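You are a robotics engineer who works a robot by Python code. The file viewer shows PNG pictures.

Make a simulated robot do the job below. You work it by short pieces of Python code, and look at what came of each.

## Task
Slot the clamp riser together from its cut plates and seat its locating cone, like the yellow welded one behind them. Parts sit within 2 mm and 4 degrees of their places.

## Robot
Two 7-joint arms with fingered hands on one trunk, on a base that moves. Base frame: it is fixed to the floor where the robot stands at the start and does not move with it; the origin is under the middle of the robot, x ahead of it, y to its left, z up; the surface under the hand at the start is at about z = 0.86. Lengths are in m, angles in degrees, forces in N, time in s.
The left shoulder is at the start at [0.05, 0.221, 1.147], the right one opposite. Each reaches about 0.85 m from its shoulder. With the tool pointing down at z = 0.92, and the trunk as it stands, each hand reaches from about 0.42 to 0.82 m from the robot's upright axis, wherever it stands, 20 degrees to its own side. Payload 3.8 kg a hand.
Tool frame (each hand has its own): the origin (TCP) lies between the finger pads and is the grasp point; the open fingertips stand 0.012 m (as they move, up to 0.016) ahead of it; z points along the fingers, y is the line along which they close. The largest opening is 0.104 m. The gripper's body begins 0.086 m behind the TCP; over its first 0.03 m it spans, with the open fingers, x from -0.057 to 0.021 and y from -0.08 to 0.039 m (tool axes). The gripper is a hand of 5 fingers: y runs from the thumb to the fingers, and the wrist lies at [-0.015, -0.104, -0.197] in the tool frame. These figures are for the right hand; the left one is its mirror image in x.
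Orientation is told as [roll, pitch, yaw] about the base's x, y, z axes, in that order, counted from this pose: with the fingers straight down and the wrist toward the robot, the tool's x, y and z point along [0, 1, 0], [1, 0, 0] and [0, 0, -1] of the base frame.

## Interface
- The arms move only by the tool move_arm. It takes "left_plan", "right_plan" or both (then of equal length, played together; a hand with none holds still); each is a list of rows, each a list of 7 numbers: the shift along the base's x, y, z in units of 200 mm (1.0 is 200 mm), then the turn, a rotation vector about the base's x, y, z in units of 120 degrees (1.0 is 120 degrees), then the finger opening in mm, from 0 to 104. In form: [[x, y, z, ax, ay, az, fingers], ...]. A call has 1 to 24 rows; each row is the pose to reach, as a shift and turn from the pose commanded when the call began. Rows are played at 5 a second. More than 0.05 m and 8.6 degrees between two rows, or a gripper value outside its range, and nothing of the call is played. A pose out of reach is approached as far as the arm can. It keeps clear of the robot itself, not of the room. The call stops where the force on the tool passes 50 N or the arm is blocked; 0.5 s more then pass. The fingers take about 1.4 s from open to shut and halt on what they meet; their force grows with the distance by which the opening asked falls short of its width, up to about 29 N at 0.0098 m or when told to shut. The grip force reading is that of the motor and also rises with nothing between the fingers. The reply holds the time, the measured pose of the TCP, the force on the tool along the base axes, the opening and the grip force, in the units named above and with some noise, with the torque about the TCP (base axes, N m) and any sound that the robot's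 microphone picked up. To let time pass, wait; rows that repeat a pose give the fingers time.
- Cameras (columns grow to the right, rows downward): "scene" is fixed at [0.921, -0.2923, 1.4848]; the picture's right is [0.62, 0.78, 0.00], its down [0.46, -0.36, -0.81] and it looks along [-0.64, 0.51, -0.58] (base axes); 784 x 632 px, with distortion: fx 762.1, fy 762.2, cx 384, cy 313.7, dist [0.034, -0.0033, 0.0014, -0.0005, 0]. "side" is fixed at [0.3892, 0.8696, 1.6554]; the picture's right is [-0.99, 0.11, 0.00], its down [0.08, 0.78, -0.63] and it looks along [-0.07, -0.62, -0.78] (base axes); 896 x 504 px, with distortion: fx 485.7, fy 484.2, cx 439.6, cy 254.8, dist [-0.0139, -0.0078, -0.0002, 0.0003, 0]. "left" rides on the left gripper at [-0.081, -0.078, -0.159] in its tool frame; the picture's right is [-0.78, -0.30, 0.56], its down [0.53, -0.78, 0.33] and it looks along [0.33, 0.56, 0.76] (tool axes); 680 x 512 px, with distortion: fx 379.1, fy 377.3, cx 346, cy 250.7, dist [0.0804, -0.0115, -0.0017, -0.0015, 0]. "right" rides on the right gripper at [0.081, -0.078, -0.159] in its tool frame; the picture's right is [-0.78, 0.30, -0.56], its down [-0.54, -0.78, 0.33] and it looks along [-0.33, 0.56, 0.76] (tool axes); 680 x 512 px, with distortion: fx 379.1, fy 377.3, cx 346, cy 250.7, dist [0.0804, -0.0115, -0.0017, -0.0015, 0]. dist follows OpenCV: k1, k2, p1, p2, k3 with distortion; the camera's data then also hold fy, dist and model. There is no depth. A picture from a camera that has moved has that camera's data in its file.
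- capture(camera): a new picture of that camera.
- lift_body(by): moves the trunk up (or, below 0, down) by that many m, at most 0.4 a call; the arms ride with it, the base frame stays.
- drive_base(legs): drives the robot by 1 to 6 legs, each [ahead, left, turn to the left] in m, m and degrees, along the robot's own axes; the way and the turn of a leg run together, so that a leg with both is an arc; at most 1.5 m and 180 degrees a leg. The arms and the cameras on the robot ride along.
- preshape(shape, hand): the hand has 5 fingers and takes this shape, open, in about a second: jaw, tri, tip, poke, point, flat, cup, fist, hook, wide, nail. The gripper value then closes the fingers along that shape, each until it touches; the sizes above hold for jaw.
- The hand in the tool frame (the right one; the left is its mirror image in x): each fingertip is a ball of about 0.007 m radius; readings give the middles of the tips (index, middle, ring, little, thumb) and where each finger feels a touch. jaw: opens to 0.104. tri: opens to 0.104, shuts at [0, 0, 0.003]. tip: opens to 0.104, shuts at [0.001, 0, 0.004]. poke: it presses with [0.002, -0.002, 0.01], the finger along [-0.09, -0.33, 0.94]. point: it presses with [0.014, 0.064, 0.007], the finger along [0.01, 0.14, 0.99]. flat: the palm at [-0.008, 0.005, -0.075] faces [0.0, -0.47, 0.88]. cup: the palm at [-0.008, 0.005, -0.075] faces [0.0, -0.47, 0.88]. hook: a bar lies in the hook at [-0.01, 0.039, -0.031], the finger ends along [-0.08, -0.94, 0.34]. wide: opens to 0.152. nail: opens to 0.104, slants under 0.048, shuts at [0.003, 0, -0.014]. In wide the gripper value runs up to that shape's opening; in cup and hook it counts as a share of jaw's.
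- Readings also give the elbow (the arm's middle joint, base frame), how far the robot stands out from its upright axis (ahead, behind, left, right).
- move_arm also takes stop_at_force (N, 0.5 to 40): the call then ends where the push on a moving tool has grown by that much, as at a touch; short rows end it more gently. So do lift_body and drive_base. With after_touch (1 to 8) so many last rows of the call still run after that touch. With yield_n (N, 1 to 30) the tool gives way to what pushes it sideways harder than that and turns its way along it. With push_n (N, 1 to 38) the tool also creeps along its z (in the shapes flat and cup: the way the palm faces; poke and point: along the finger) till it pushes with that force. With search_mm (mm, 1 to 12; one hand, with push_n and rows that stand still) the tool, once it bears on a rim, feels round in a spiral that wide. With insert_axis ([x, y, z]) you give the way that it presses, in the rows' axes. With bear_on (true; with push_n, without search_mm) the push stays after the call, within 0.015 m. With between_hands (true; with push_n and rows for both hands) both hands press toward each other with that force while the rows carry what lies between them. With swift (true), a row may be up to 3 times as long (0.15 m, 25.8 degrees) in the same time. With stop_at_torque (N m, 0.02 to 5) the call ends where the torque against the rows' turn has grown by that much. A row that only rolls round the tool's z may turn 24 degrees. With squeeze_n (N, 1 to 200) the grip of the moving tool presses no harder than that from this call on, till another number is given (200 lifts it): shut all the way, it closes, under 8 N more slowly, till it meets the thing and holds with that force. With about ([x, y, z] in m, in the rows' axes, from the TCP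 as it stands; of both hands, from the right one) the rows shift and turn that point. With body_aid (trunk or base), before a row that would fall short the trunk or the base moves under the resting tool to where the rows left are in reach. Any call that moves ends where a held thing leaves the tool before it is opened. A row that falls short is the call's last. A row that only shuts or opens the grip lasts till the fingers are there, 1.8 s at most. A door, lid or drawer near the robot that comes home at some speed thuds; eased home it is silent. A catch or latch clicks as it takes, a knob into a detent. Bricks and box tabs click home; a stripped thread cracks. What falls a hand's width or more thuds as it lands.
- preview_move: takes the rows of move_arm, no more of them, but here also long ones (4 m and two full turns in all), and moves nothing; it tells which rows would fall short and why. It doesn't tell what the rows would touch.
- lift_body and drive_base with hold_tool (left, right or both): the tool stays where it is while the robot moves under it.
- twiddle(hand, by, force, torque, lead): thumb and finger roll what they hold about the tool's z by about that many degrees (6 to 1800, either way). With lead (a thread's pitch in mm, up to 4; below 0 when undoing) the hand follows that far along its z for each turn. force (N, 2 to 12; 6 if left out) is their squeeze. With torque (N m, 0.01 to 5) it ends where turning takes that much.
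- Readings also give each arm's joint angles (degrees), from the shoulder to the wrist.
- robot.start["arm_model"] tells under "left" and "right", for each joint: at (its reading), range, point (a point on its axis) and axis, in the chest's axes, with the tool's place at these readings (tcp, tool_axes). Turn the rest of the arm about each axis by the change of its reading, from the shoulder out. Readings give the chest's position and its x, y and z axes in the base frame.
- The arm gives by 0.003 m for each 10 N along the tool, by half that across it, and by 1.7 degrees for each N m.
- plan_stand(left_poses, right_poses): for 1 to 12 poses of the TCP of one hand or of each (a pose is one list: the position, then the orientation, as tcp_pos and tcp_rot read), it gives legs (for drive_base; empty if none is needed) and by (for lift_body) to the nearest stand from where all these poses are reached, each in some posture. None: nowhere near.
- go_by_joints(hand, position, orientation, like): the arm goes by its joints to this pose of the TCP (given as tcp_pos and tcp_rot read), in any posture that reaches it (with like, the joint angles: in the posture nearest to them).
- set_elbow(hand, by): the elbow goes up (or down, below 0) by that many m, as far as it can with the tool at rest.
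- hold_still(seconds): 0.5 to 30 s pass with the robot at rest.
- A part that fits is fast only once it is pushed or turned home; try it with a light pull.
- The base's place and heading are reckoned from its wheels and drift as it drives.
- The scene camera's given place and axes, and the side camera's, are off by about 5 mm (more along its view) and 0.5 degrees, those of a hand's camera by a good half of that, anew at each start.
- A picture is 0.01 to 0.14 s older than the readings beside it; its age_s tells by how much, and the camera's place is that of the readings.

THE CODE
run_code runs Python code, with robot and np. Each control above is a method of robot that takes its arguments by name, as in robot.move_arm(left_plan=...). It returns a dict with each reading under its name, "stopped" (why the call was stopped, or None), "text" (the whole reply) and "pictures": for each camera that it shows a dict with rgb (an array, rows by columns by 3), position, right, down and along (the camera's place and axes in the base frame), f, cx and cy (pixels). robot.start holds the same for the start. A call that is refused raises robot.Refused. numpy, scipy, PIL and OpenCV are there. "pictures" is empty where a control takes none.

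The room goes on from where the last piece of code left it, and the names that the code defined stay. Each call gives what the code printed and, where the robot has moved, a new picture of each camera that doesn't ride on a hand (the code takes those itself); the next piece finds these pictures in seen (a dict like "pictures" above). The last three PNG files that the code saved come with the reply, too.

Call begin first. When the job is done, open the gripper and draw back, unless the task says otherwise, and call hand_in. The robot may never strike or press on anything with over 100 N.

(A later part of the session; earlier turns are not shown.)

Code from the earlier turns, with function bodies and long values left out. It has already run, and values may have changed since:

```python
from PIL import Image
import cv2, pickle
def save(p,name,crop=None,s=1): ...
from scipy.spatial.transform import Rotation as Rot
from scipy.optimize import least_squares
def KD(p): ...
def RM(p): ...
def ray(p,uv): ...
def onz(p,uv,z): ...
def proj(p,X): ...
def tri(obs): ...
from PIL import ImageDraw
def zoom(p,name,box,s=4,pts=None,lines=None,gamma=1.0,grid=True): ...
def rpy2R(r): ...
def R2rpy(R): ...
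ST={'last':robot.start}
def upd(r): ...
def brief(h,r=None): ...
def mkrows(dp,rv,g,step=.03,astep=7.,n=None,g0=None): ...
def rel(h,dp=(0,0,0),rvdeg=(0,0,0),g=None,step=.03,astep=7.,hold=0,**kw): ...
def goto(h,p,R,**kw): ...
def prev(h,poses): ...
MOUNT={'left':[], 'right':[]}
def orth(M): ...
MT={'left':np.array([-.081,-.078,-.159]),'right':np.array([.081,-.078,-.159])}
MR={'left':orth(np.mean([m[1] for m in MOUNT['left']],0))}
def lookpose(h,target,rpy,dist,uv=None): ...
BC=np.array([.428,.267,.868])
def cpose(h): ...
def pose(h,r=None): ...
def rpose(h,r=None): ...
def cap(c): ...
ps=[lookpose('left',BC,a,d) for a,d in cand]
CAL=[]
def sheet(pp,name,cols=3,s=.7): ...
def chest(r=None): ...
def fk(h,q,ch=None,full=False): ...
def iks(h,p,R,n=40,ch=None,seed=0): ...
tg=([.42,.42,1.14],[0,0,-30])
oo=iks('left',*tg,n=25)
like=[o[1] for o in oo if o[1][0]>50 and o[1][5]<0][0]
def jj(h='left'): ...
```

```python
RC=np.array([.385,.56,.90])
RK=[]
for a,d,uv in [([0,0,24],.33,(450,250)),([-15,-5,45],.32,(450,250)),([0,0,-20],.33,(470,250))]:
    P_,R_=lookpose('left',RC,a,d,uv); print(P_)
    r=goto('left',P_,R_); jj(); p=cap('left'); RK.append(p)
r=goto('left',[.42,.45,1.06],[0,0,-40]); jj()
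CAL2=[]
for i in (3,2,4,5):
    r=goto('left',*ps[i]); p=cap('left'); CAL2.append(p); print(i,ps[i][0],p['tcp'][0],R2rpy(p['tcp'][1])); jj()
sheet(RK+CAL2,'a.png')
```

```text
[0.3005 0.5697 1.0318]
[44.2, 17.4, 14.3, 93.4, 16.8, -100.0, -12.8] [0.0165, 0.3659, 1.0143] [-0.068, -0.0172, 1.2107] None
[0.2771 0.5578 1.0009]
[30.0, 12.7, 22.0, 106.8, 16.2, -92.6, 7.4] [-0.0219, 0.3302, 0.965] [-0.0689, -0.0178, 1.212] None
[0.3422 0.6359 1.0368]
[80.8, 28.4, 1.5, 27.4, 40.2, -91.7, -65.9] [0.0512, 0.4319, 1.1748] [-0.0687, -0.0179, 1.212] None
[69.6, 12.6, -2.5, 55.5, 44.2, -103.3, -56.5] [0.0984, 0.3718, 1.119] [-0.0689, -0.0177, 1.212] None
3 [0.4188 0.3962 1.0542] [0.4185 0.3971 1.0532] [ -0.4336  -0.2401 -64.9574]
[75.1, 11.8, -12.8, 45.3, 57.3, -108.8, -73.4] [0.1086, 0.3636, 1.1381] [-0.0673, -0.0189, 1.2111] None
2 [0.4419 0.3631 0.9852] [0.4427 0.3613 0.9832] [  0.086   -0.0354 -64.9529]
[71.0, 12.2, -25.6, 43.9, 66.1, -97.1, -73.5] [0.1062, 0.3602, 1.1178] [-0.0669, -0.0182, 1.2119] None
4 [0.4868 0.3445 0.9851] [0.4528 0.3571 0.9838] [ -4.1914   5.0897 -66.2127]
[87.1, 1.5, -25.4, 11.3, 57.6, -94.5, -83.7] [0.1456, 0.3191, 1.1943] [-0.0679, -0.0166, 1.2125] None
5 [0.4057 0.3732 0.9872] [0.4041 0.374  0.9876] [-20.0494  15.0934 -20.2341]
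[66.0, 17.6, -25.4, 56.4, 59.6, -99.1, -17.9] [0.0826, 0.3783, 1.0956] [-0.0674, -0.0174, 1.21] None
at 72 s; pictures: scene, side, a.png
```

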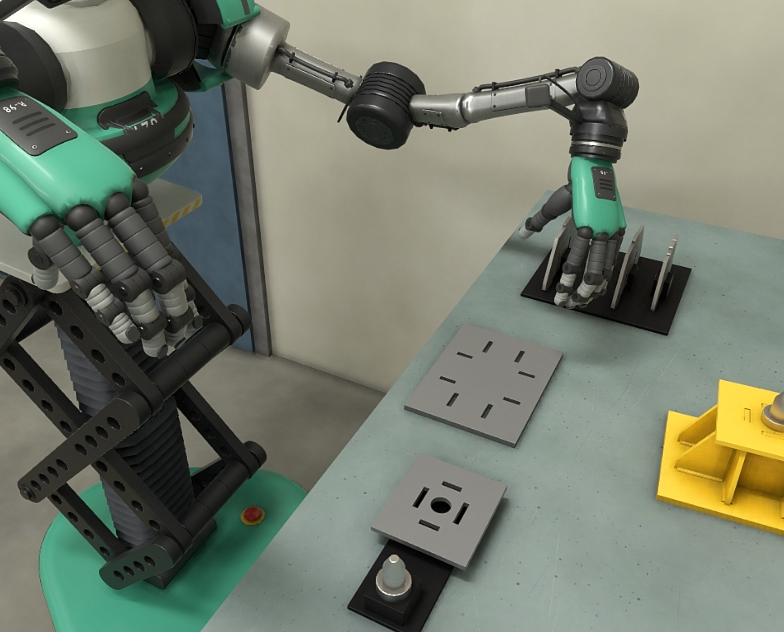

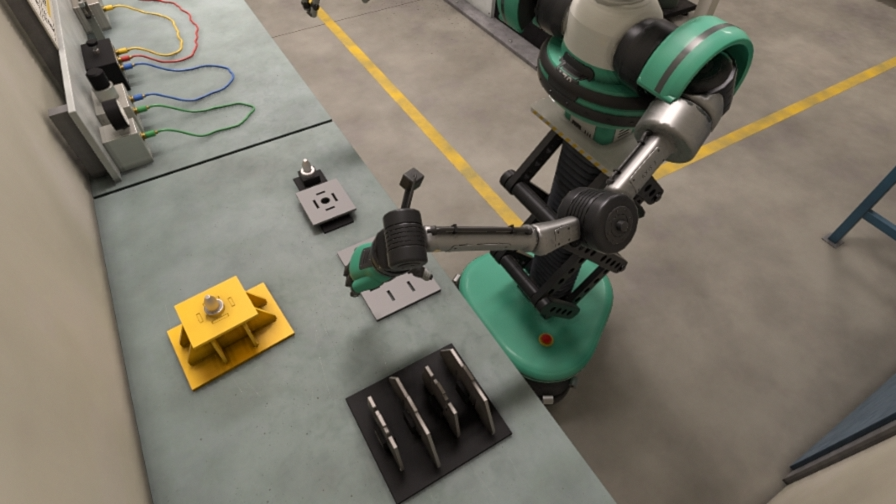

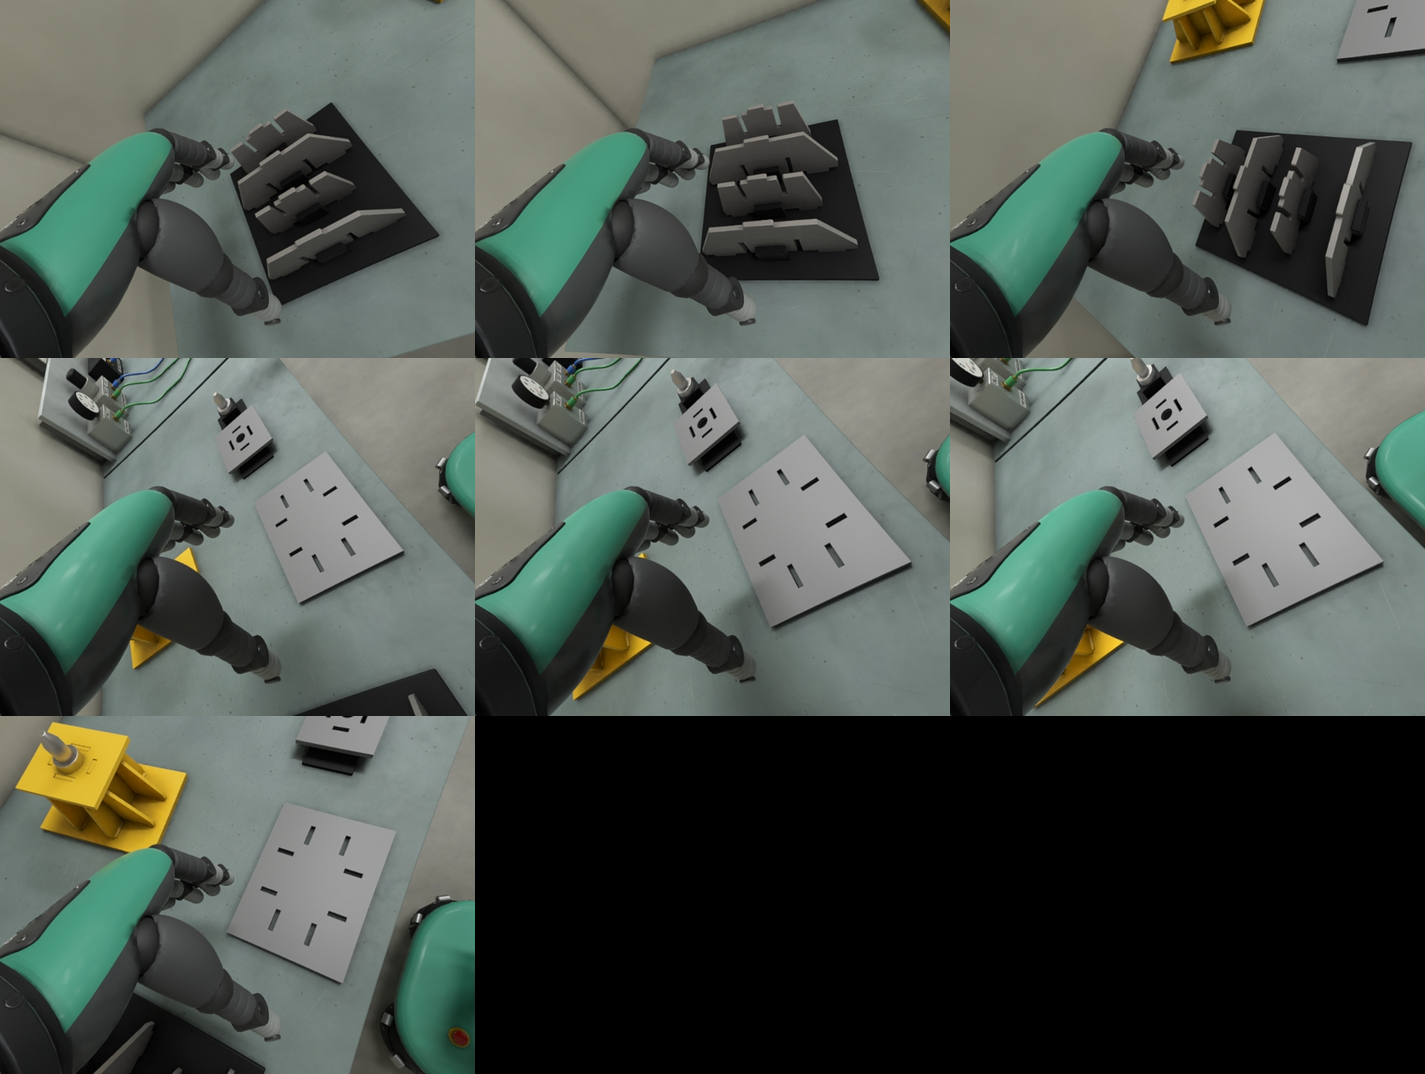

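```python
def Rz(a): return Rot.from_euler('z',a,degrees=True).as_matrix()
def rect(p,O,ex,ey,xr,yr,res=.00025,gamma=1,grid=.01):
    xs=np.arange(xr[0],xr[1],res); ys=np.arange(yr[1],yr[0],-res)
    X,Y=np.meshgrid(xs,ys); P=np.array(O)+X.reshape(-1,1)*np.array(ex)+Y.reshape(-1,1)*np.array(ey)
    Xc=(P-p['position'])@RM(p).T; x=Xc[:,0]/Xc[:,2]; y=Xc[:,1]/Xc[:,2]; k1,k2,p1,p2,k3=p['dist']; r2=x*x+y*y; rad=1+k1*r2+k2*r2*r2
    u=p['f']*(x*rad+2*p1*x*y+p2*(r2+2*x*x))+p['cx']; v=p['fy']*(y*rad+p1*(r2+2*y*y)+2*p2*x*y)+p['cy']
    a=cv2.remap(p['rgb'],u.reshape(X.shape).astype(np.float32),v.reshape(X.shape).astype(np.float32),cv2.INTER_CUBIC)
    if gamma!=1: a=(255*(a/255.)**gamma).astype(np.uint8)
    im=Image.fromarray(a); d=ImageDraw.Draw(im)
    if grid:
        for g in np.arange(np.ceil(xr[0]/grid)*grid,xr[1],grid):
            c=(g-xr[0])/res; d.line([c,0,c,8],fill=(255,255,0)); d.text((c-8,9),'%d'%round(g*1000),fill=(255,255,0))
        for g in np.arange(np.ceil(yr[0]/grid)*grid,yr[1],grid):
            c=(yr[1]-g)/res; d.line([0,c,8,c],fill=(255,255,0)); d.text((10,c-5),'%d'%round(g*1000),fill=(255,255,0))
    im.info['map']=(xr[0],yr[1],res)
    return im
U=Rz(24.8)[:,0];V=Rz(24.8)[:,1];Z=np.array([0,0,1.])
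ims=[rect(p,BC,U,V,(-.085,.085),(-.11,.11),res=.0003) for p in (CAL[2],CAL[3],CAL2[3],CAL2[1])]
sheet(ims,'a.png',cols=2,s=1)
print(np.mean([m[0] for m in MOUNT['left']],0),np.std([m[0] for m in MOUNT['left']],0),len(MOUNT['left']))
```

```text
[-0.0806 -0.0789 -0.1601] [0.0014 0.001  0.0012] 15
at 72 s; pictures: a.png
```

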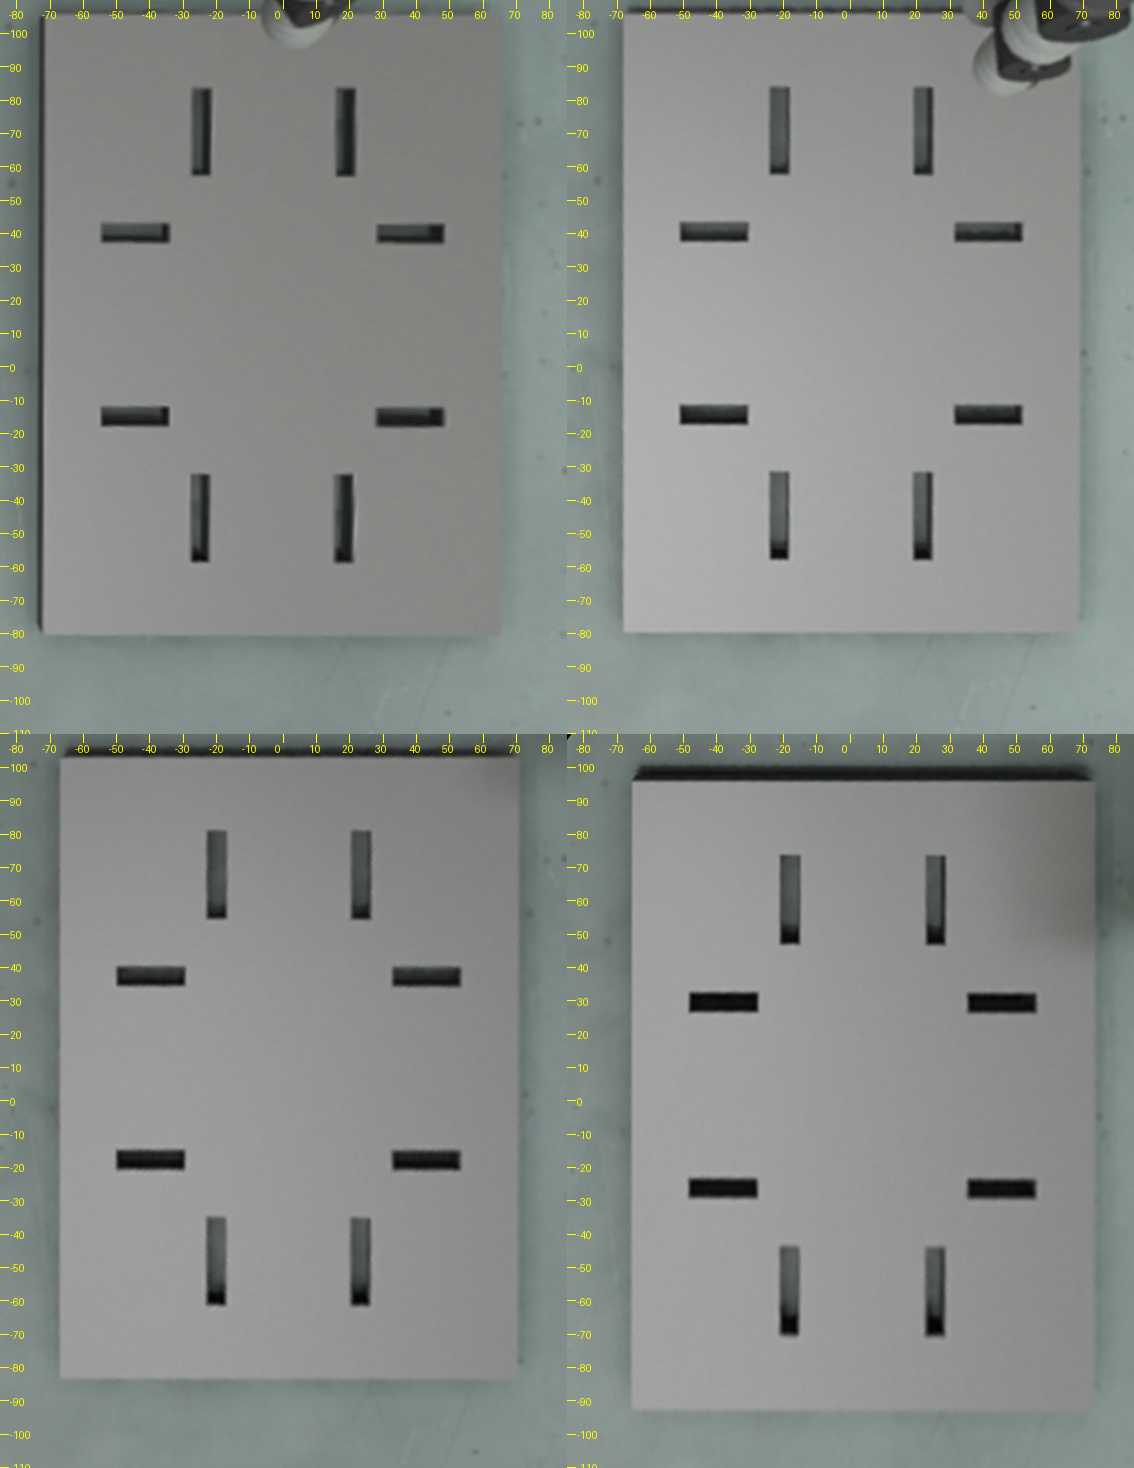

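```python
from scipy.ndimage import map_coordinates, gaussian_filter
def fproj(p,P,pos=None,M=None):
    pos=p['position'] if pos is None else pos; M=RM(p) if M is None else M
    Xc=(np.asarray(P).reshape(-1,3)-pos)@M.T; x=Xc[:,0]/Xc[:,2]; y=Xc[:,1]/Xc[:,2]; k1,k2,p1,p2,k3=p['dist']; r2=x*x+y*y; rad=1+k1*r2+k2*r2*r2
    return np.c_[p['f']*(x*rad+2*p1*x*y+p2*(r2+2*x*x))+p['cx'],p['fy']*(y*rad+p1*(r2+2*y*y)+2*p2*x*y)+p['cy']]
def gray(p):
    if 'g' not in p: p['g']=gaussian_filter(p['rgb'].astype(float).mean(2),.5)
    return p['g']
def rectsegs(cx,cy,hx,hy,z=0):
    c=np.array([[cx-hx,cy-hy,z],[cx+hx,cy-hy,z],[cx+hx,cy+hy,z],[cx-hx,cy+hy,z]])
    return [(c[i],c[(i+1)%4]) for i in range(4)]
BD=np.array([.0415,.0275,.0103,.003,.0217,.058,.013,.003,.069,.094])
def baseslots(D):
    s=[]
    for a in(-1,1):
        for b in(-1,1):
            s+=rectsegs(a*D[0],b*D[1],D[2],D[3]); s+=rectsegs(a*D[4],b*D[5],D[7],D[6])
    return s
def basesegs(D): return np.array(baseslots(D)+rectsegs(0,0,D[8],D[9]))
def findedges(p,segsW,rng=3,spacing=2.,margin=1.5,minG=4,pol=None,mask=None,pos=None,M=None):
    "returns seg index, fraction, measured pixel, normal, strength"
    g=gray(p); out=[]
    for i,(A,B) in enumerate(segsW):
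        a,b=fproj(p,[A,B],pos,M); L=np.linalg.norm(b-a)
        if L<2*margin+.5: continue
        n=max(1,int((L-2*margin)/spacing)+1); fr=np.linspace(margin/L,1-margin/L,n) if n>1 else np.array([.5])
        q=fproj(p,A+fr[:,None]*(B-A),pos,M); q2=fproj(p,A+(fr[:,None]+1e-3)*(B-A),pos,M); t=q2-q; t/=np.linalg.norm(t,axis=1)[:,None]; nn=np.c_[-t[:,1],t[:,0]]
        s=np.arange(-rng-1,rng+1.01,.25)
        for k in range(len(fr)):
            if not(rng+2<q[k,0]<g.shape[1]-rng-3 and rng+2<q[k,1]<g.shape[0]-rng-3): continue
            if mask is not None and mask[int(q[k,1]),int(q[k,0])]: continue
            pr=0
            for o in(-.7,0,.7):
                xy=q[k]+s[:,None]*nn[k]+o*t[k]; pr=pr+map_coordinates(g,[xy[:,1],xy[:,0]],order=1)/3
            d=(pr[4:]-pr[:-4]); ss=s[2:-2]
            pl=0 if pol is None else (pol[i] if hasattr(pol,'__len__') else pol)
            d=np.abs(d) if pl==0 else d*pl
            d=np.convolve(d,[.25,.5,.25],'same')
            j=np.argmax(d[1:-1]*(1-.3*(ss[1:-1]/(rng+.5))**2))+1
            if d[j]<minG or j<=1 or j>=len(d)-2: continue
            w=np.clip(d[max(j-3,0):j+4]-.6*d[j],0,None); off=(w*ss[max(j-3,0):j+4]).sum()/w.sum()
            out.append((i,fr[k],*(q[k]+off*nn[k]),*nn[k],d[j]))
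    return np.array(out).reshape(-1,7)
def eres(p,E,segsW,pos=None,M=None):
    i=E[:,0].astype(int); P=segsW[i,0]+E[:,1:2]*(segsW[i,1]-segsW[i,0])
    return ((fproj(p,P,pos,M)-E[:,2:4])*E[:,4:6]).sum(1)
def T6(x): return np.array(x[:3]),Rot.from_euler('xyz',x[3:6],degrees=True).as_matrix()
def place(segs,x):
    t,R=T6(x); return np.asarray(segs)@R.T+t
def initbase(p,z=.868):
    res=.0005; im=np.array(rect(p,[*BC[:2],z],U,V,(-.11,.11),(-.13,.13),res=res,grid=0)).astype(np.float32).mean(2)
    T=np.ones((int(.16/res),int(.12/res)),np.float32)
    for a in(-1,1):
        for b in(-1,1):
            for cx,cy,hx,hy in[(a*BD[0],b*BD[1],BD[2],BD[3]),(a*BD[4],b*BD[5],BD[7],BD[6])]:
                T[int((.08-cy-hy)/res):int((.08-cy+hy)/res),int((.06+cx-hx)/res):int((.06+cx+hx)/res)]=0
    m=cv2.matchTemplate(im,T,cv2.TM_CCOEFF_NORMED); j,i=np.unravel_index(m.argmax(),m.shape)
    c=np.array([*BC[:2],z])+U*(-.11+i*res+.06)+V*(.13-j*res-.08); return np.r_[c,0,0,24.8],m.max()
BPOL=[1]*32
def fitbase(p,x,D,its=(3,2,1.5),mask=None,use=None):
    S=basesegs(D)[:32]
    for rng in its:
        E=findedges(p,place(S,x),rng=rng,pol=1,mask=mask)
        if use is not None: E=E[np.isin(E[:,0],use)]
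        s=least_squares(lambda x:eres(p,E,place(S,x)),x,loss='soft_l1',f_scale=.3,x_scale=[.001]*3+[.3]*3); x=s.x
    return x,E,np.std(s.fun)
VIEWS=CAL+CAL2
for p in VIEWS:
    x,sc=initbase(p); x,E,sd=fitbase(p,x,BD); p['bx']=x;p['bE']=E; print(p['id'],round(sc,2),x,len(E),round(sd,2))
p=VIEWS[3]; zoom(p,'a.png',(330,130,580,340),4,pts=p['bE'][:,2:4])
```

```text
11 0.89 [ 0.423   0.2767  0.8741 -0.1879  0.2902 24.6215] 193 0.13
12 0.9 [ 0.4213  0.278   0.8711  0.0908  0.1959 24.6634] 245 0.16
13 0.89 [ 0.4198  0.2771  0.8678 -0.1187  0.5459 24.5341] 245 0.17
14 0.82 [ 0.423   0.2789  0.8663 -0.2923  0.5832 24.6753] 272 0.16
15 0.89 [ 0.4273  0.2776  0.8713 -0.3208  0.1766 24.5605] 250 0.16
19 0.87 [ 0.4288  0.2722  0.8723 -0.4652  0.0512 24.6592] 192 0.17
20 0.86 [ 0.4298  0.271   0.87   -0.4687 -0.025  24.6687] 258 0.2
21 0.89 [ 0.4281  0.2715  0.8693 -0.3838 -0.0508 24.7987] 260 0.19
22 0.89 [ 0.4253  0.2765  0.8675 -0.2338 -0.048  24.7086] 250 0.16
at 72 s; pictures: a.png
```

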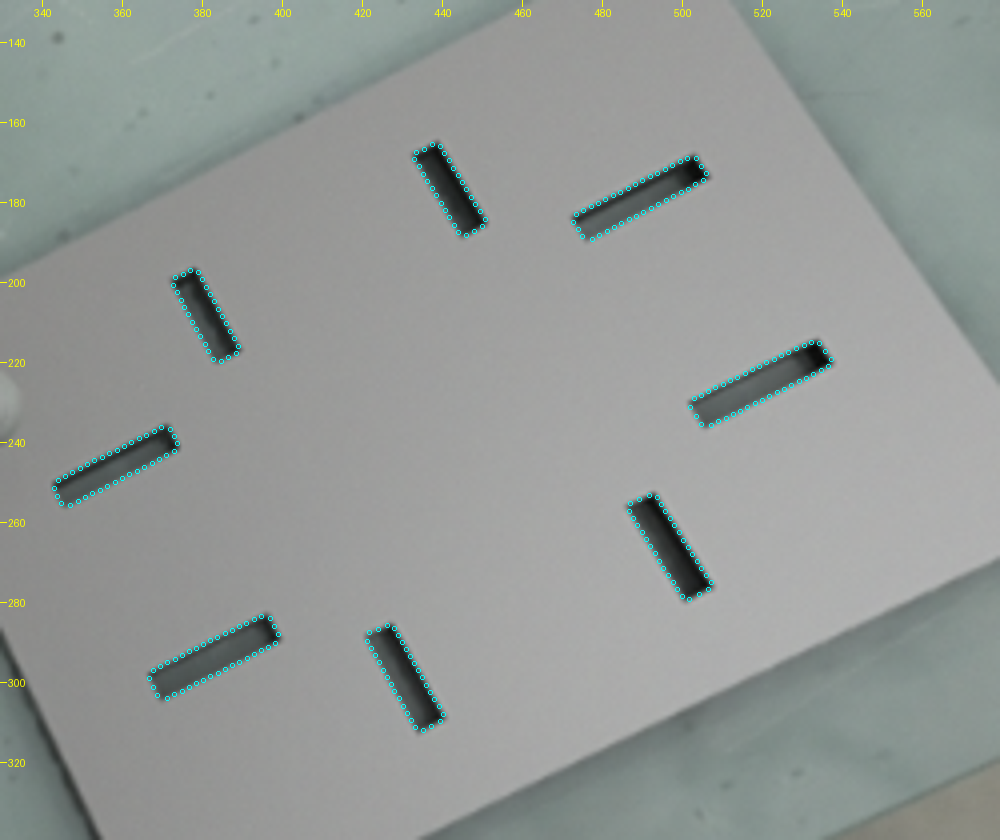

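```python
def corr(p,m):
    M=RM(p); dR=Rot.from_rotvec(np.radians(m[3:6])).as_matrix()
    return p['position']+M.T@m[:3], dR.T@M
def jres(v,views,fscale=False):
    m=v[:6]; x=np.r_[v[6:9],0,0,v[9]]; D=np.r_[v[10:18],BD[8:]]; S=place(basesegs(D)[:32],x); out=[]
    for p in views:
        pos,M=corr(p,m); q=p
        if fscale: q=dict(p); q['f']=p['f']*(1+v[18]); q['fy']=p['fy']*(1+v[18])
        out.append(eres(q,p['bE'],S,pos,M))
    return np.concatenate(out)
for fs in(False,True):
    v0=np.r_[np.zeros(6),.425,.275,.87,24.6,BD[:8],0]
    s=least_squares(jres,v0,args=(VIEWS,fs),x_scale=[.001]*3+[.1]*3+[.001]*3+[.1]+[.001]*9); print(s.x[:6]*[1e3,1e3,1e3,1,1,1],s.x[6:10],s.x[10:18]*1e3,s.x[18],np.std(s.fun))
    if not fs: v=s.x
MC={'left':v[:6]}; BD[:8]=v[10:18]; BX=np.r_[v[6:9],0,0,v[9]]
def cal(p):
    q=dict(p); pos,M=corr(p,MC[p['cam']]); q['position']=pos; q['right'],q['down'],q['along']=M; return q
for p in VIEWS:
    x,E,sd=fitbase(cal(p),BX,BD); print(p['id'],(x[:3]-BX[:3])*1e3,x[3:]-BX[3:],round(sd,2))
```

```text
[ -6.4207  -0.8002 -56.2352  -0.6201  -0.1011  -0.8772] [ 0.4211  0.2724  0.8708 25.7521] [48.1303 32.0993 11.8748  3.3277 25.1897 67.6148 15.3776  3.3878] 0.0 0.7715298665374446
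[ -5.2155  -1.4177 -51.6274  -0.737   -0.668   -0.6101] [ 0.421   0.2725  0.8708 25.5178] [49.2373 32.8489 12.1252  3.4034 25.7713 69.1475 15.6899  3.4642] -0.04094704927397866 0.7561586332389263
11 [ 4.3456  0.7672 -4.3123] [-0.5136  0.118  -0.127 ] 0.13
12 [-0.7797 -0.8205  0.1585] [-0.2254 -0.1728 -0.1002] 0.15
13 [-0.1052 -0.4367 -0.4478] [-0.2177  0.5295 -0.2371] 0.14
14 [0.4956 1.1256 1.7856] [ 0.3502  0.5075 -0.0334] 0.1
15 [-0.5433  0.9818  1.335 ] [-0.1384  0.0096 -0.0326] 0.12
19 [ 3.166  -3.3253 -7.3262] [ 0.1     0.2033 -0.0049] 0.12
20 [-0.0107  0.2871  1.5215] [0.0562 0.1092 0.0049] 0.13
21 [-1.0754  0.6348  1.8059] [0.291  0.0402 0.1057] 0.12
22 [-1.0911 -0.0705  0.0256] [ 0.7262  0.2018 -0.0629] 0.1
at 72 s; pictures: none, as the robot has not moved
```

```python
MC={'left':np.zeros(6),'right':np.zeros(6)}
BD=np.array([.0415,.0275,.0103,.003,.0217,.058,.013,.003,.069,.094]); BD[:8]=v[10:18]*.0415/v[10]; print(BD)
r=goto('left',[.39,.33,1.0],[0,0,0]); jj()
EXP=[]; cum=np.zeros(3)
for d in [(0,0,0),(.01,0,0),(.01,0,0),(-.02,0,0),(0,.01,0),(0,-.02,0),(0,.01,0),(0,0,.04),(0,0,.06),(0,0,-.1),(0,0,-.04),(0,0,.04),(.001,0,0),(.001,0,0),(-.001,0,0),(-.001,0,0)]:
    if any(d): rel('left',d)
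    cum=cum+d; p=cap('left'); p['cum']=cum; EXP.append(p)
    x,sc=initbase(p); x,E,sd=fitbase(p,x,BD); p['bx']=x;p['bE']=E
B0=np.r_[.425,.276,.87,0,0,24.6]
def viscam(p,bx=None,B=None):
    t,R=T6(p['bx'] if bx is None else bx); t0,R0_=T6(B0 if B is None else B); A=R0_@R.T
    return t0+A@(p['position']-t), RM(p)@A.T
ref=None
for p in EXP:
    pos,M=viscam(p); Rt=M.T@MR['left'].T; vt=pos-Rt@MT['left']
    a=np.array([vt-p['cum'],p['tcp'][0]-p['cum'],np.array(p['rd']['left_tcp_pos'])-p['cum']])
    if ref is None: ref=a[0]
    print(p['cum'],'vis',np.round((a[0]-ref)*1e3,1),np.round(R2rpy(Rt),2),'cam',np.round((a[1]-ref)*1e3,1),np.round(R2rpy(p['tcp'][1]),2),'tcp',np.round((a[2]-ref)*1e3,1))
```

```text
[0.0415 0.0277 0.0102 0.0029 0.0217 0.0583 0.0133 0.0029 0.069  0.094 ]
[46.3, 25.8, -27.4, 102.6, 39.0, -88.5, 11.0] [0.0102, 0.3867, 1.0234] [-0.0674, -0.0175, 1.21] None
[0. 0. 0.] vis [0. 0. 0.] [-0.24 -0.   -0.18] cam [ 1.2  2.5 -0.1] [-0.21 -0.31 -0.04] tcp [ 1.7  0.9 -1.5]
[0.01 0.   0.  ] vis [0.6 0.2 0. ] [-0.27  0.03 -0.2 ] cam [ 1.5  2.6 -1.5] [-0.28 -0.21 -0.15] tcp [ 2.8 -0.  -1. ]
[0.02 0.   0.  ] vis [ 0.5  0.7 -0.5] [-0.26  0.01 -0.18] cam [ 1.3  2.9 -1.2] [-0.31 -0.21 -0.06] tcp [ 2.8  1.  -1.6]
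[0. 0. 0.] vis [ 0.3 -0.2 -0.8] [-0.24  0.02 -0.18] cam [ 1.1  1.7 -1.4] [-0.18 -0.2  -0.11] tcp [ 1.2 -0.8 -2.7]
[0.   0.01 0.  ] vis [ 0.  -0.  -0.1] [-0.28  0.04 -0.18] cam [ 0.1  1.2 -0.7] [-0.27 -0.24 -0.07] tcp [ 1.8  1.6 -1.4]
[ 0.   -0.01  0.  ] vis [1.6 0.  1.7] [-0.23 -0.   -0.19] cam [2.1 2.3 2.3] [-0.31 -0.24 -0.16] tcp [2.5 1.  0.1]
[0. 0. 0.] vis [1.6 0.  1. ] [-0.27  0.04 -0.19] cam [ 2.5  2.4 -0.1] [-0.19 -0.19 -0.07] tcp [3.3 1.2 0.3]
[0.   0.   0.04] vis [ 1.8  0.7 -0.7] [-0.27  0.01 -0.19] cam [ 2.7  2.7 -1.1] [-0.25 -0.25 -0.01] tcp [ 2.6  1.1 -1.6]
[0.  0.  0.1] vis [0.6 1.4 1.4] [-0.25 -0.02 -0.19] cam [1.4 4.1 1.5] [-0.27 -0.19 -0.06] tcp [2.  1.7 1.3]
[0. 0. 0.] vis [-0.4  0.6  0.9] [-0.24 -0.   -0.18] cam [1.  2.2 0.9] [-0.27 -0.18 -0.12] tcp [0.9 0.4 0.1]
[ 0.    0.   -0.04] vis [ 0.4  0.2 -0.2] [-0.27  0.02 -0.18] cam [ 0.8  1.7 -0. ] [-0.22 -0.32 -0.05] tcp [ 1.5  1.2 -2.1]
[0. 0. 0.] vis [1.5 1.7 0.6] [-0.28  0.02 -0.19] cam [1.7 4.4 0.9] [-0.27 -0.26  0.01] tcp [ 3.2  1.9 -1.1]
[0.001 0.    0.   ] vis [0.7 1.7 0.1] [-0.26  0.03 -0.18] cam [0.9 4.4 0.4] [-0.27 -0.25  0.01] tcp [ 3.2  3.2 -1.4]
[0.002 0.    0.   ] vis [0.8 1.2 0.4] [-0.28  0.03 -0.19] cam [ 1.7  2.7 -0.5] [-0.25 -0.24 -0.12] tcp [ 2.5  2.2 -1.6]
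[0.001 0.    0.   ] vis [1.8 1.1 0.3] [-0.26  0.03 -0.19] cam [ 2.6  2.7 -0.6] [-0.25 -0.24 -0.12] tcp [ 3.4  2.2 -1.7]
[0. 0. 0.] vis [1.1 0.8 0.3] [-0.24  0.01 -0.18] cam [ 1.9  2.3 -0.8] [-0.31 -0.26 -0.13] tcp [ 3.4  1.9 -1.7]
at 93 s; pictures: scene, side
```

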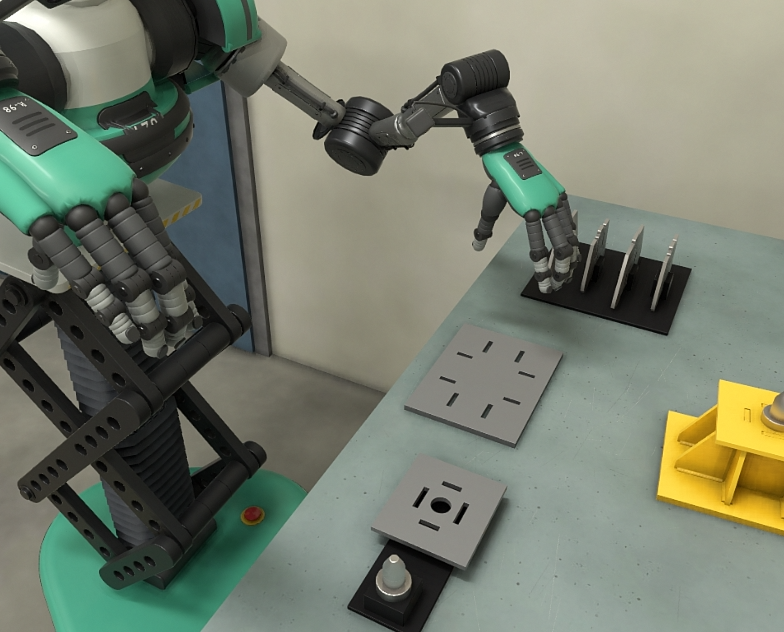

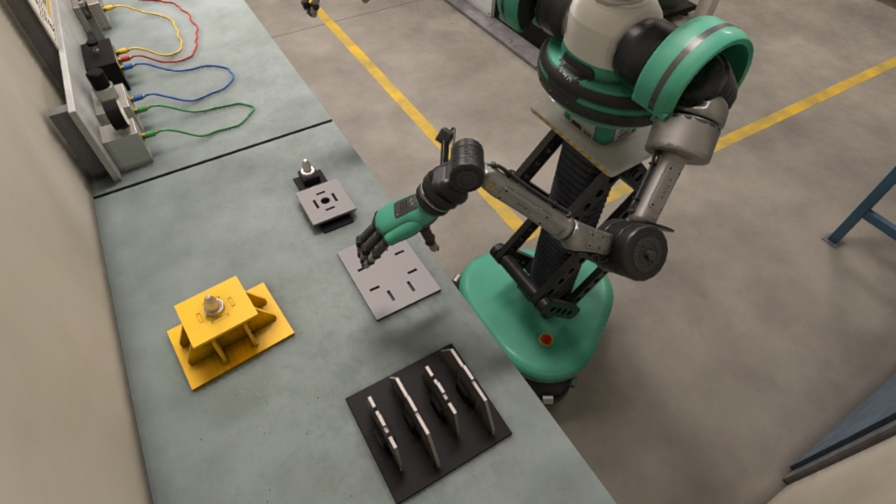

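```python
ALLV=VIEWS+EXP
for p in ALLV:
    x,E,sd=fitbase(p,p['bx'],BD); p['bx']=x;p['bE']=E
def hres(v,views,h,prior=True):
    m=v[:6]; tb,Rb=T6(np.r_[v[6:9],v[11],v[12],v[9]]); sc=1+v[10]; out=[]
    for p in views:
        t,R=T6(p['bx']); M0=RM(p); tc=M0@(t-p['position'])*sc; Rc=M0@R
        pos,M=corr(p,m)
        # camera pose from vision
        Mv=Rc@Rb.T; pv=tb-Mv.T@tc
        dr=Rot.from_matrix(Mv.T@M).as_rotvec(degrees=True)
        tv=pv-Mv.T@MR[h].T@MT[h]; tr=pos-M.T@MR[h].T@MT[h]
        out.append(np.r_[(tv-tr)/.0006,dr/.07])
    out=np.concatenate(out)
    if prior: out=np.r_[out,m[:3]/.004,m[3:]/.4,v[11:13]/.2]
    return out
v0=np.r_[np.zeros(6),.425,.275,.87,24.6,0,0,0]
s=least_squares(hres,v0,args=(ALLV,'left'),x_scale=[.001]*3+[.1]*3+[.001]*3+[.1,.01,.1,.1]); v=s.x
print(v[:6]*[1e3,1e3,1e3,1,1,1],v[6:])
print(np.sqrt(np.diag(np.linalg.inv(s.jac.T@s.jac))))
print(np.round(s.fun[:-8].reshape(-1,6)*[.6,.6,.6,.07,.07,.07],2))
```

```text
[ 2.9141 -0.1564 -8.4891  0.2683  0.2099  0.633 ] [ 0.4219  0.2723  0.8714 24.0036  0.0108  0.0604 -0.164 ]
[0.0005 0.0004 0.0011 0.049  0.0381 0.0734 0.0003 0.0003 0.0008 0.0847 0.0031 0.032  0.0316]
[[-0.77  1.79 -1.98  0.08 -0.13  0.06]
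 [ 0.8   0.95  0.16 -0.06  0.    0.1 ]
 [-0.03  0.61  0.3  -0.03 -0.01  0.1 ]
 [-1.05 -0.72  1.05  0.04 -0.06 -0.07]
 [-0.18 -0.63 -0.48 -0.05  0.06  0.03]
 [ 0.22 -0.2  -1.42  0.01 -0.03  0.  ]
 [-0.62  0.57 -0.01 -0.    0.06 -0.01]
 [ 0.75  0.13 -0.02 -0.06 -0.06 -0.09]
 [ 0.8   0.39 -0.31 -0.14 -0.06 -0.02]
 [-0.53 -0.62 -0.15 -0.01  0.08 -0.04]
 [-0.07 -0.65  1.24  0.02  0.01  0.06]
 [ 0.19 -0.48  0.43  0.06 -0.01 -0.01]
 [-0.1  -0.02  0.27 -0.05 -0.01  0.04]
 [ 0.76  0.75  0.33  0.    0.05 -0.01]
 [ 0.11 -0.53 -0.94  0.09  0.    0.08]
 [-0.21 -0.45  0.77 -0.07 -0.01 -0.01]
 [-0.23 -0.12  0.51 -0.01  0.02 -0.08]
 [-0.3  -1.06  0.7   0.03 -0.07 -0.02]
 [-0.63  0.39 -0.33  0.05 -0.06  0.05]
 [ 0.38  0.47 -0.89 -0.04  0.1  -0.03]
 [ 0.55 -0.78 -0.59  0.01  0.05 -0.1 ]
 [ 0.55 -0.8  -0.57  0.03  0.04 -0.09]
 [-0.16  0.32  0.58 -0.02  0.04  0.04]
 [-0.1   0.31  0.63 -0.    0.03  0.04]
 [-0.12  0.35  0.72  0.09  0.03  0.05]]
at 93 s; pictures: none, as the robot has not moved
```

```python
VV=VIEWS+EXP[7:11]
def ires(w,intr):
    D=BD.copy(); D[1:8]=w[:7]; S=basesegs(D)[:32]; out=[]
    for k,p in enumerate(VV):
        q=p
        if intr: q=dict(p); q['f']=p['f']*(1+w[7]); q['fy']=p['fy']*(1+w[8]); q['cx']=p['cx']+w[9]; q['cy']=p['cy']+w[10]
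        out.append(eres(q,p['bE'],place(S,w[11+6*k:17+6*k])))
    return np.concatenate(out)
for intr in(False,True):
    w0=np.r_[BD[1:8],0,0,0,0,np.concatenate([p['bx'] for p in VV])]
    s=least_squares(ires,w0,args=(intr,),x_scale=[.001]*7+[.01,.01,1,1]+([.001]*3+[.1]*3)*len(VV),max_nfev=15); print(s.x[:7]*1e3,s.x[7:11],np.std(s.fun))
    if not intr: w=s.x
BD[1:8]=w[:7]
for p in ALLV:
    x,E,sd=fitbase(p,p['bx'],BD); p['bx']=x;p['bE']=E
s=least_squares(hres,v0,args=(ALLV,'left'),x_scale=[.001]*3+[.1]*3+[.001]*3+[.1,.01,.1,.1]); v=s.x
print(v[:6]*[1e3,1e3,1e3,1,1,1],v[6:],np.std(s.fun))
```

```text
[27.6848 10.2677  2.8823 21.726  58.2988 13.2534  2.9143] [  112.5577     4.7895  6346.651  10661.0441] 0.12077722096586298
[27.6959 10.2636  2.8833 21.7287 58.3221 13.2555  2.9144] [-0.0043 -0.0046  0.8356 -1.0001] 0.11866839857435886
[ 2.9448 -0.1302 -8.4897  0.2684  0.2052  0.6219] [ 0.4219  0.2723  0.8714 24.0131  0.0107  0.053  -0.1623] 0.9563204485104306
at 93 s; pictures: none, as the robot has not moved
```

```python
MC['left']=v[:6].copy(); SC=1+v[10]; BD=BD*SC; BX=np.r_[v[6:9],0,0,v[9]]; print(BD*1e3,BX)
U=Rz(BX[5])[:,0];V=Rz(BX[5])[:,1]
RKc=[cal(p) for p in RK]
zoom(RKc[1],'a.png',(315,130,595,410),4,gamma=.65)
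zoom(RKc[0],'b.png',(320,130,640,440),3.5,gamma=.65)
zoom(RKc[2],'c.png',(335,170,670,470),3.5,gamma=.65)
```

```text
[41.9442 27.9811 10.3776  2.9131 21.9586 58.9228 13.3952  2.9455 69.7385 95.0061] [ 0.4219  0.2723  0.8714  0.      0.     24.0131]
at 93 s; pictures: a.png, b.png, c.png
```

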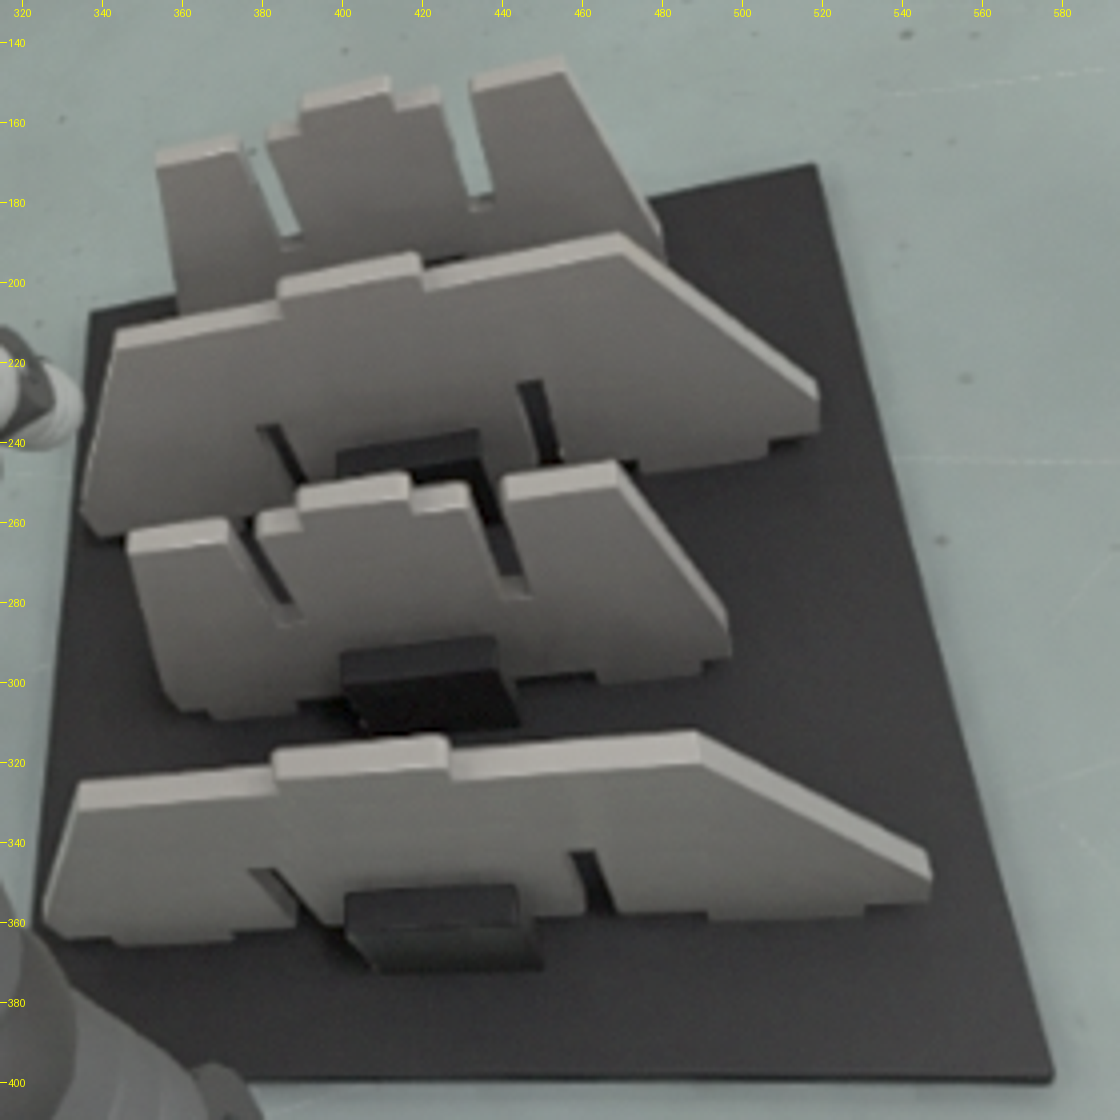

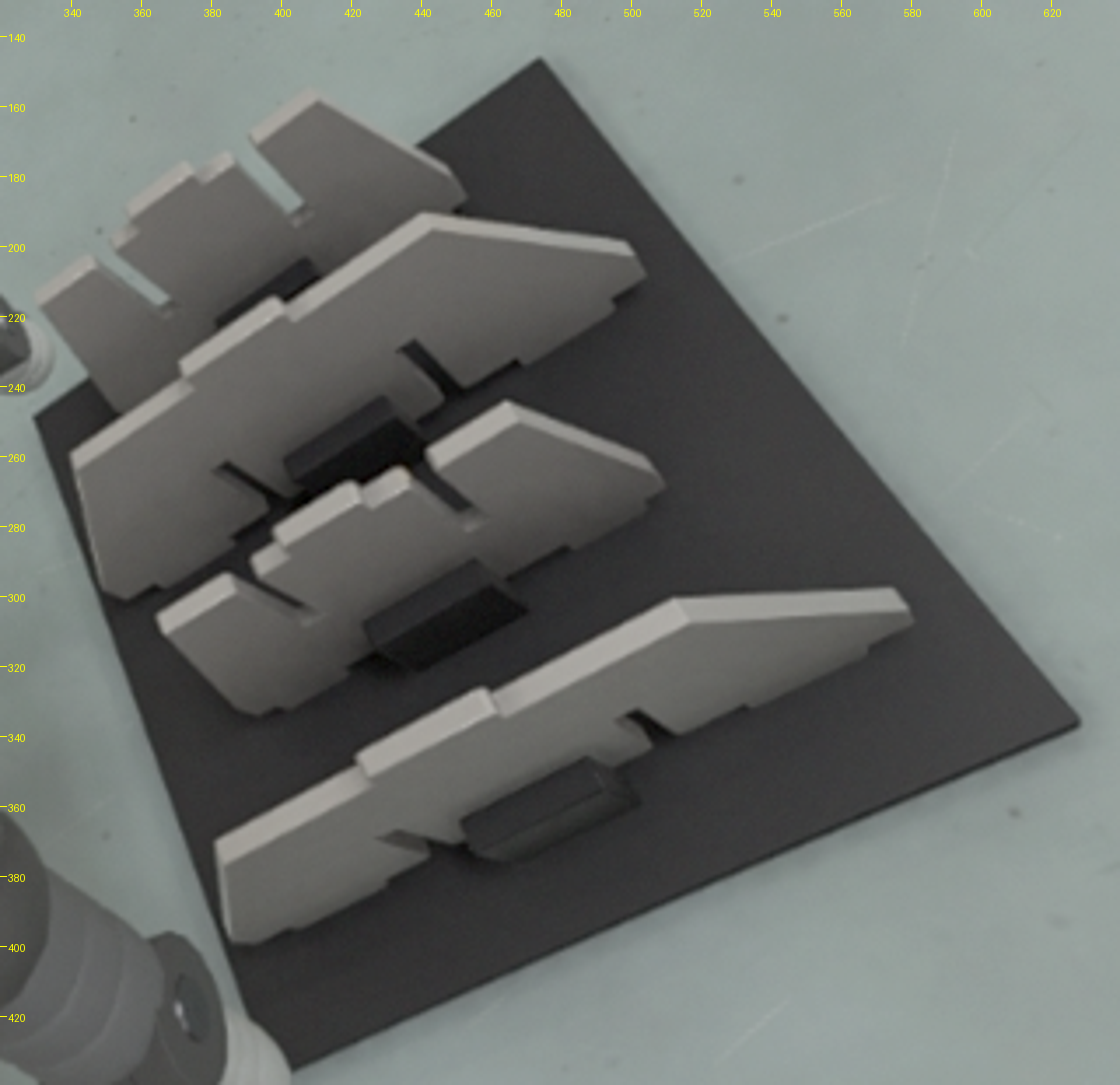

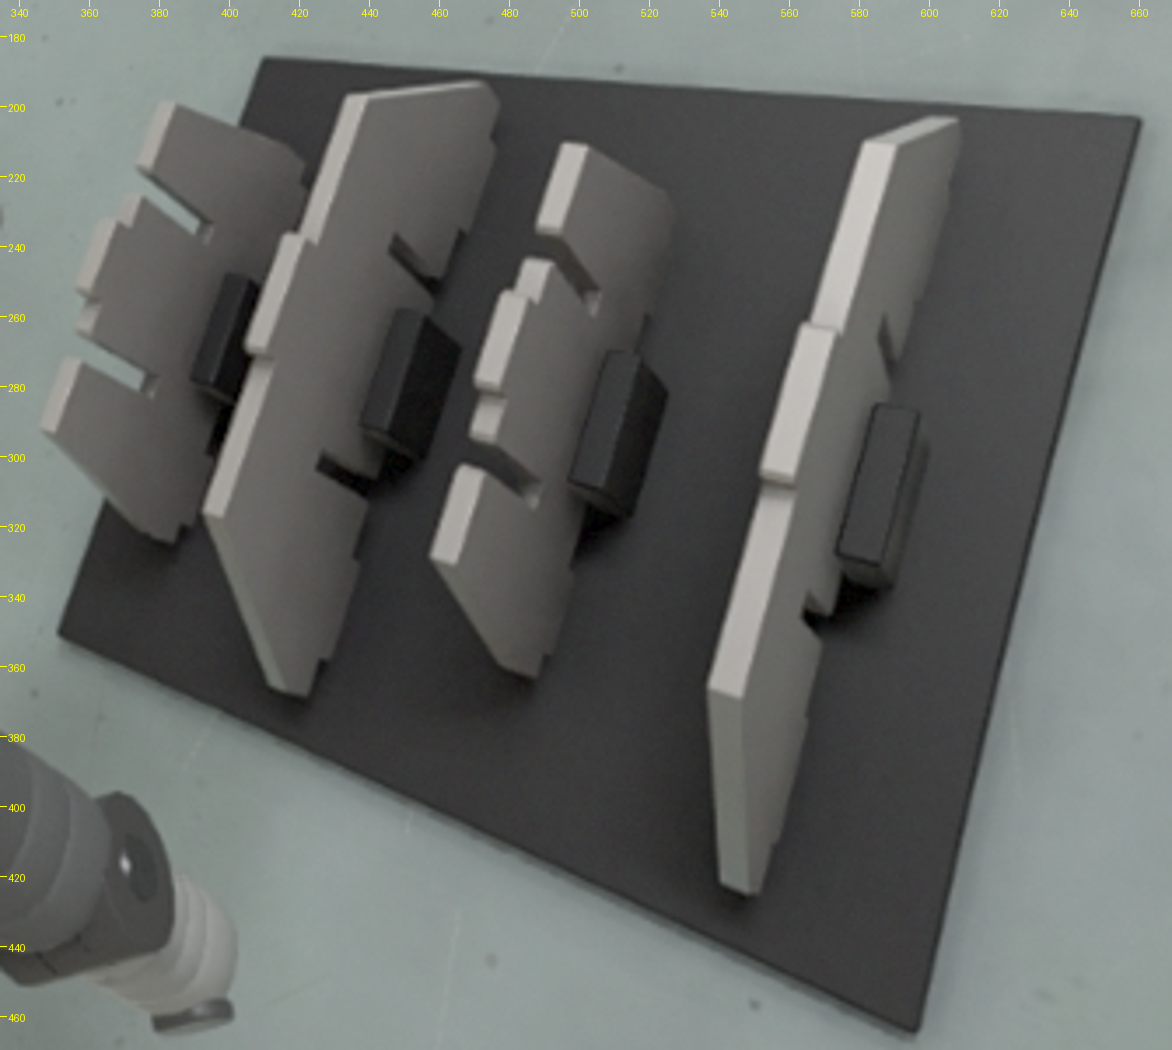

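```python
za=lambda X,Y:(315+X/4-.5,130+Y/4-.5); zb=lambda X,Y:(320+X/3.5-.5,130+Y/3.5-.5); zc=lambda X,Y:(335+X/3.5-.5,170+Y/3.5-.5)
C=[[((700,763),(688,622),(897,143)),((80,812),(222,866),(743,697))],
   [((617,487),(517,422),(588,146)),((131,553),(168,637),(457,564))],
   [((621,253),(437,230),(367,94)),((118,351),(78,470),(224,516))],
   [((565,72),(318,102),(177,102)),((159,168),(42,307),(56,432))]]
TOPS=[]
for c in C:
    PP=[]
    for a,b,cc in c:
        X,e=tri([(RKc[1],za(*a)),(RKc[0],zb(*b)),(RKc[2],zc(*cc))]); PP.append(X); print(X,e)
    d=PP[1]-PP[0]; TOPS.append(PP); print('  mid',(PP[0]+PP[1])/2,'len',np.linalg.norm(d),'ang',np.degrees(np.arctan2(d[1],d[0]))-90)
ims=[]
for k,pi in((0,1),(1,1),(2,0),(3,0)):
    PP=TOPS[k]; d=PP[0]-PP[1]; d[2]=0; d/=np.linalg.norm(d)
    ims.append(rect(RKc[pi],(PP[0]+PP[1])/2,d,Z,(-.09,.09),(-.08,.015),res=.00025,gamma=.6))
sheet(ims,'a.png',cols=2,s=1)
```

```text
[0.3193 0.5009 0.9437] [array([ 0.6, -1.9]), array([0.6, 1.6]), array([0. , 0.6])]
[0.2783 0.593  0.9439] [array([ 0.2, -1.6]), array([0.7, 1.2]), array([0.2, 0.6])]
  mid [0.2988 0.5469 0.9438] len 0.10080639973811087 ang 23.993298205973048
[0.3628 0.527  0.9435] [array([ 0.5, -1.6]), array([0.5, 1. ]), array([0.2, 0.6])]
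[0.327  0.6077 0.9432] [array([ 0.6, -0.6]), array([-0.2,  0.4]), array([0.2, 0.4])]
  mid [0.3449 0.5674 0.9433] len 0.08831103812658055 ang 23.87380917588439
[0.4112 0.5412 0.9441] [array([ 1.3, -1.3]), array([-0.6,  0.6]), array([0.6, 0.8])]
[0.3706 0.6336 0.9438] [array([ 0.5, -1.2]), array([0.2, 0.8]), array([0.1, 0.5])]
  mid [0.3909 0.5874 0.9439] len 0.10086564513630311 ang 23.702397579816093
[0.4544 0.5675 0.9441] [array([ 0.1, -1. ]), array([0.4, 0.5]), array([0.1, 0.4])]
[0.4198 0.6485 0.943 ] [array([ 0.5, -0.8]), array([-0. ,  0.7]), array([0. , 0.3])]
  mid [0.4371 0.608  0.9435] len 0.08809728819629616 ang 23.16075924578763
at 93 s; pictures: a.png
```

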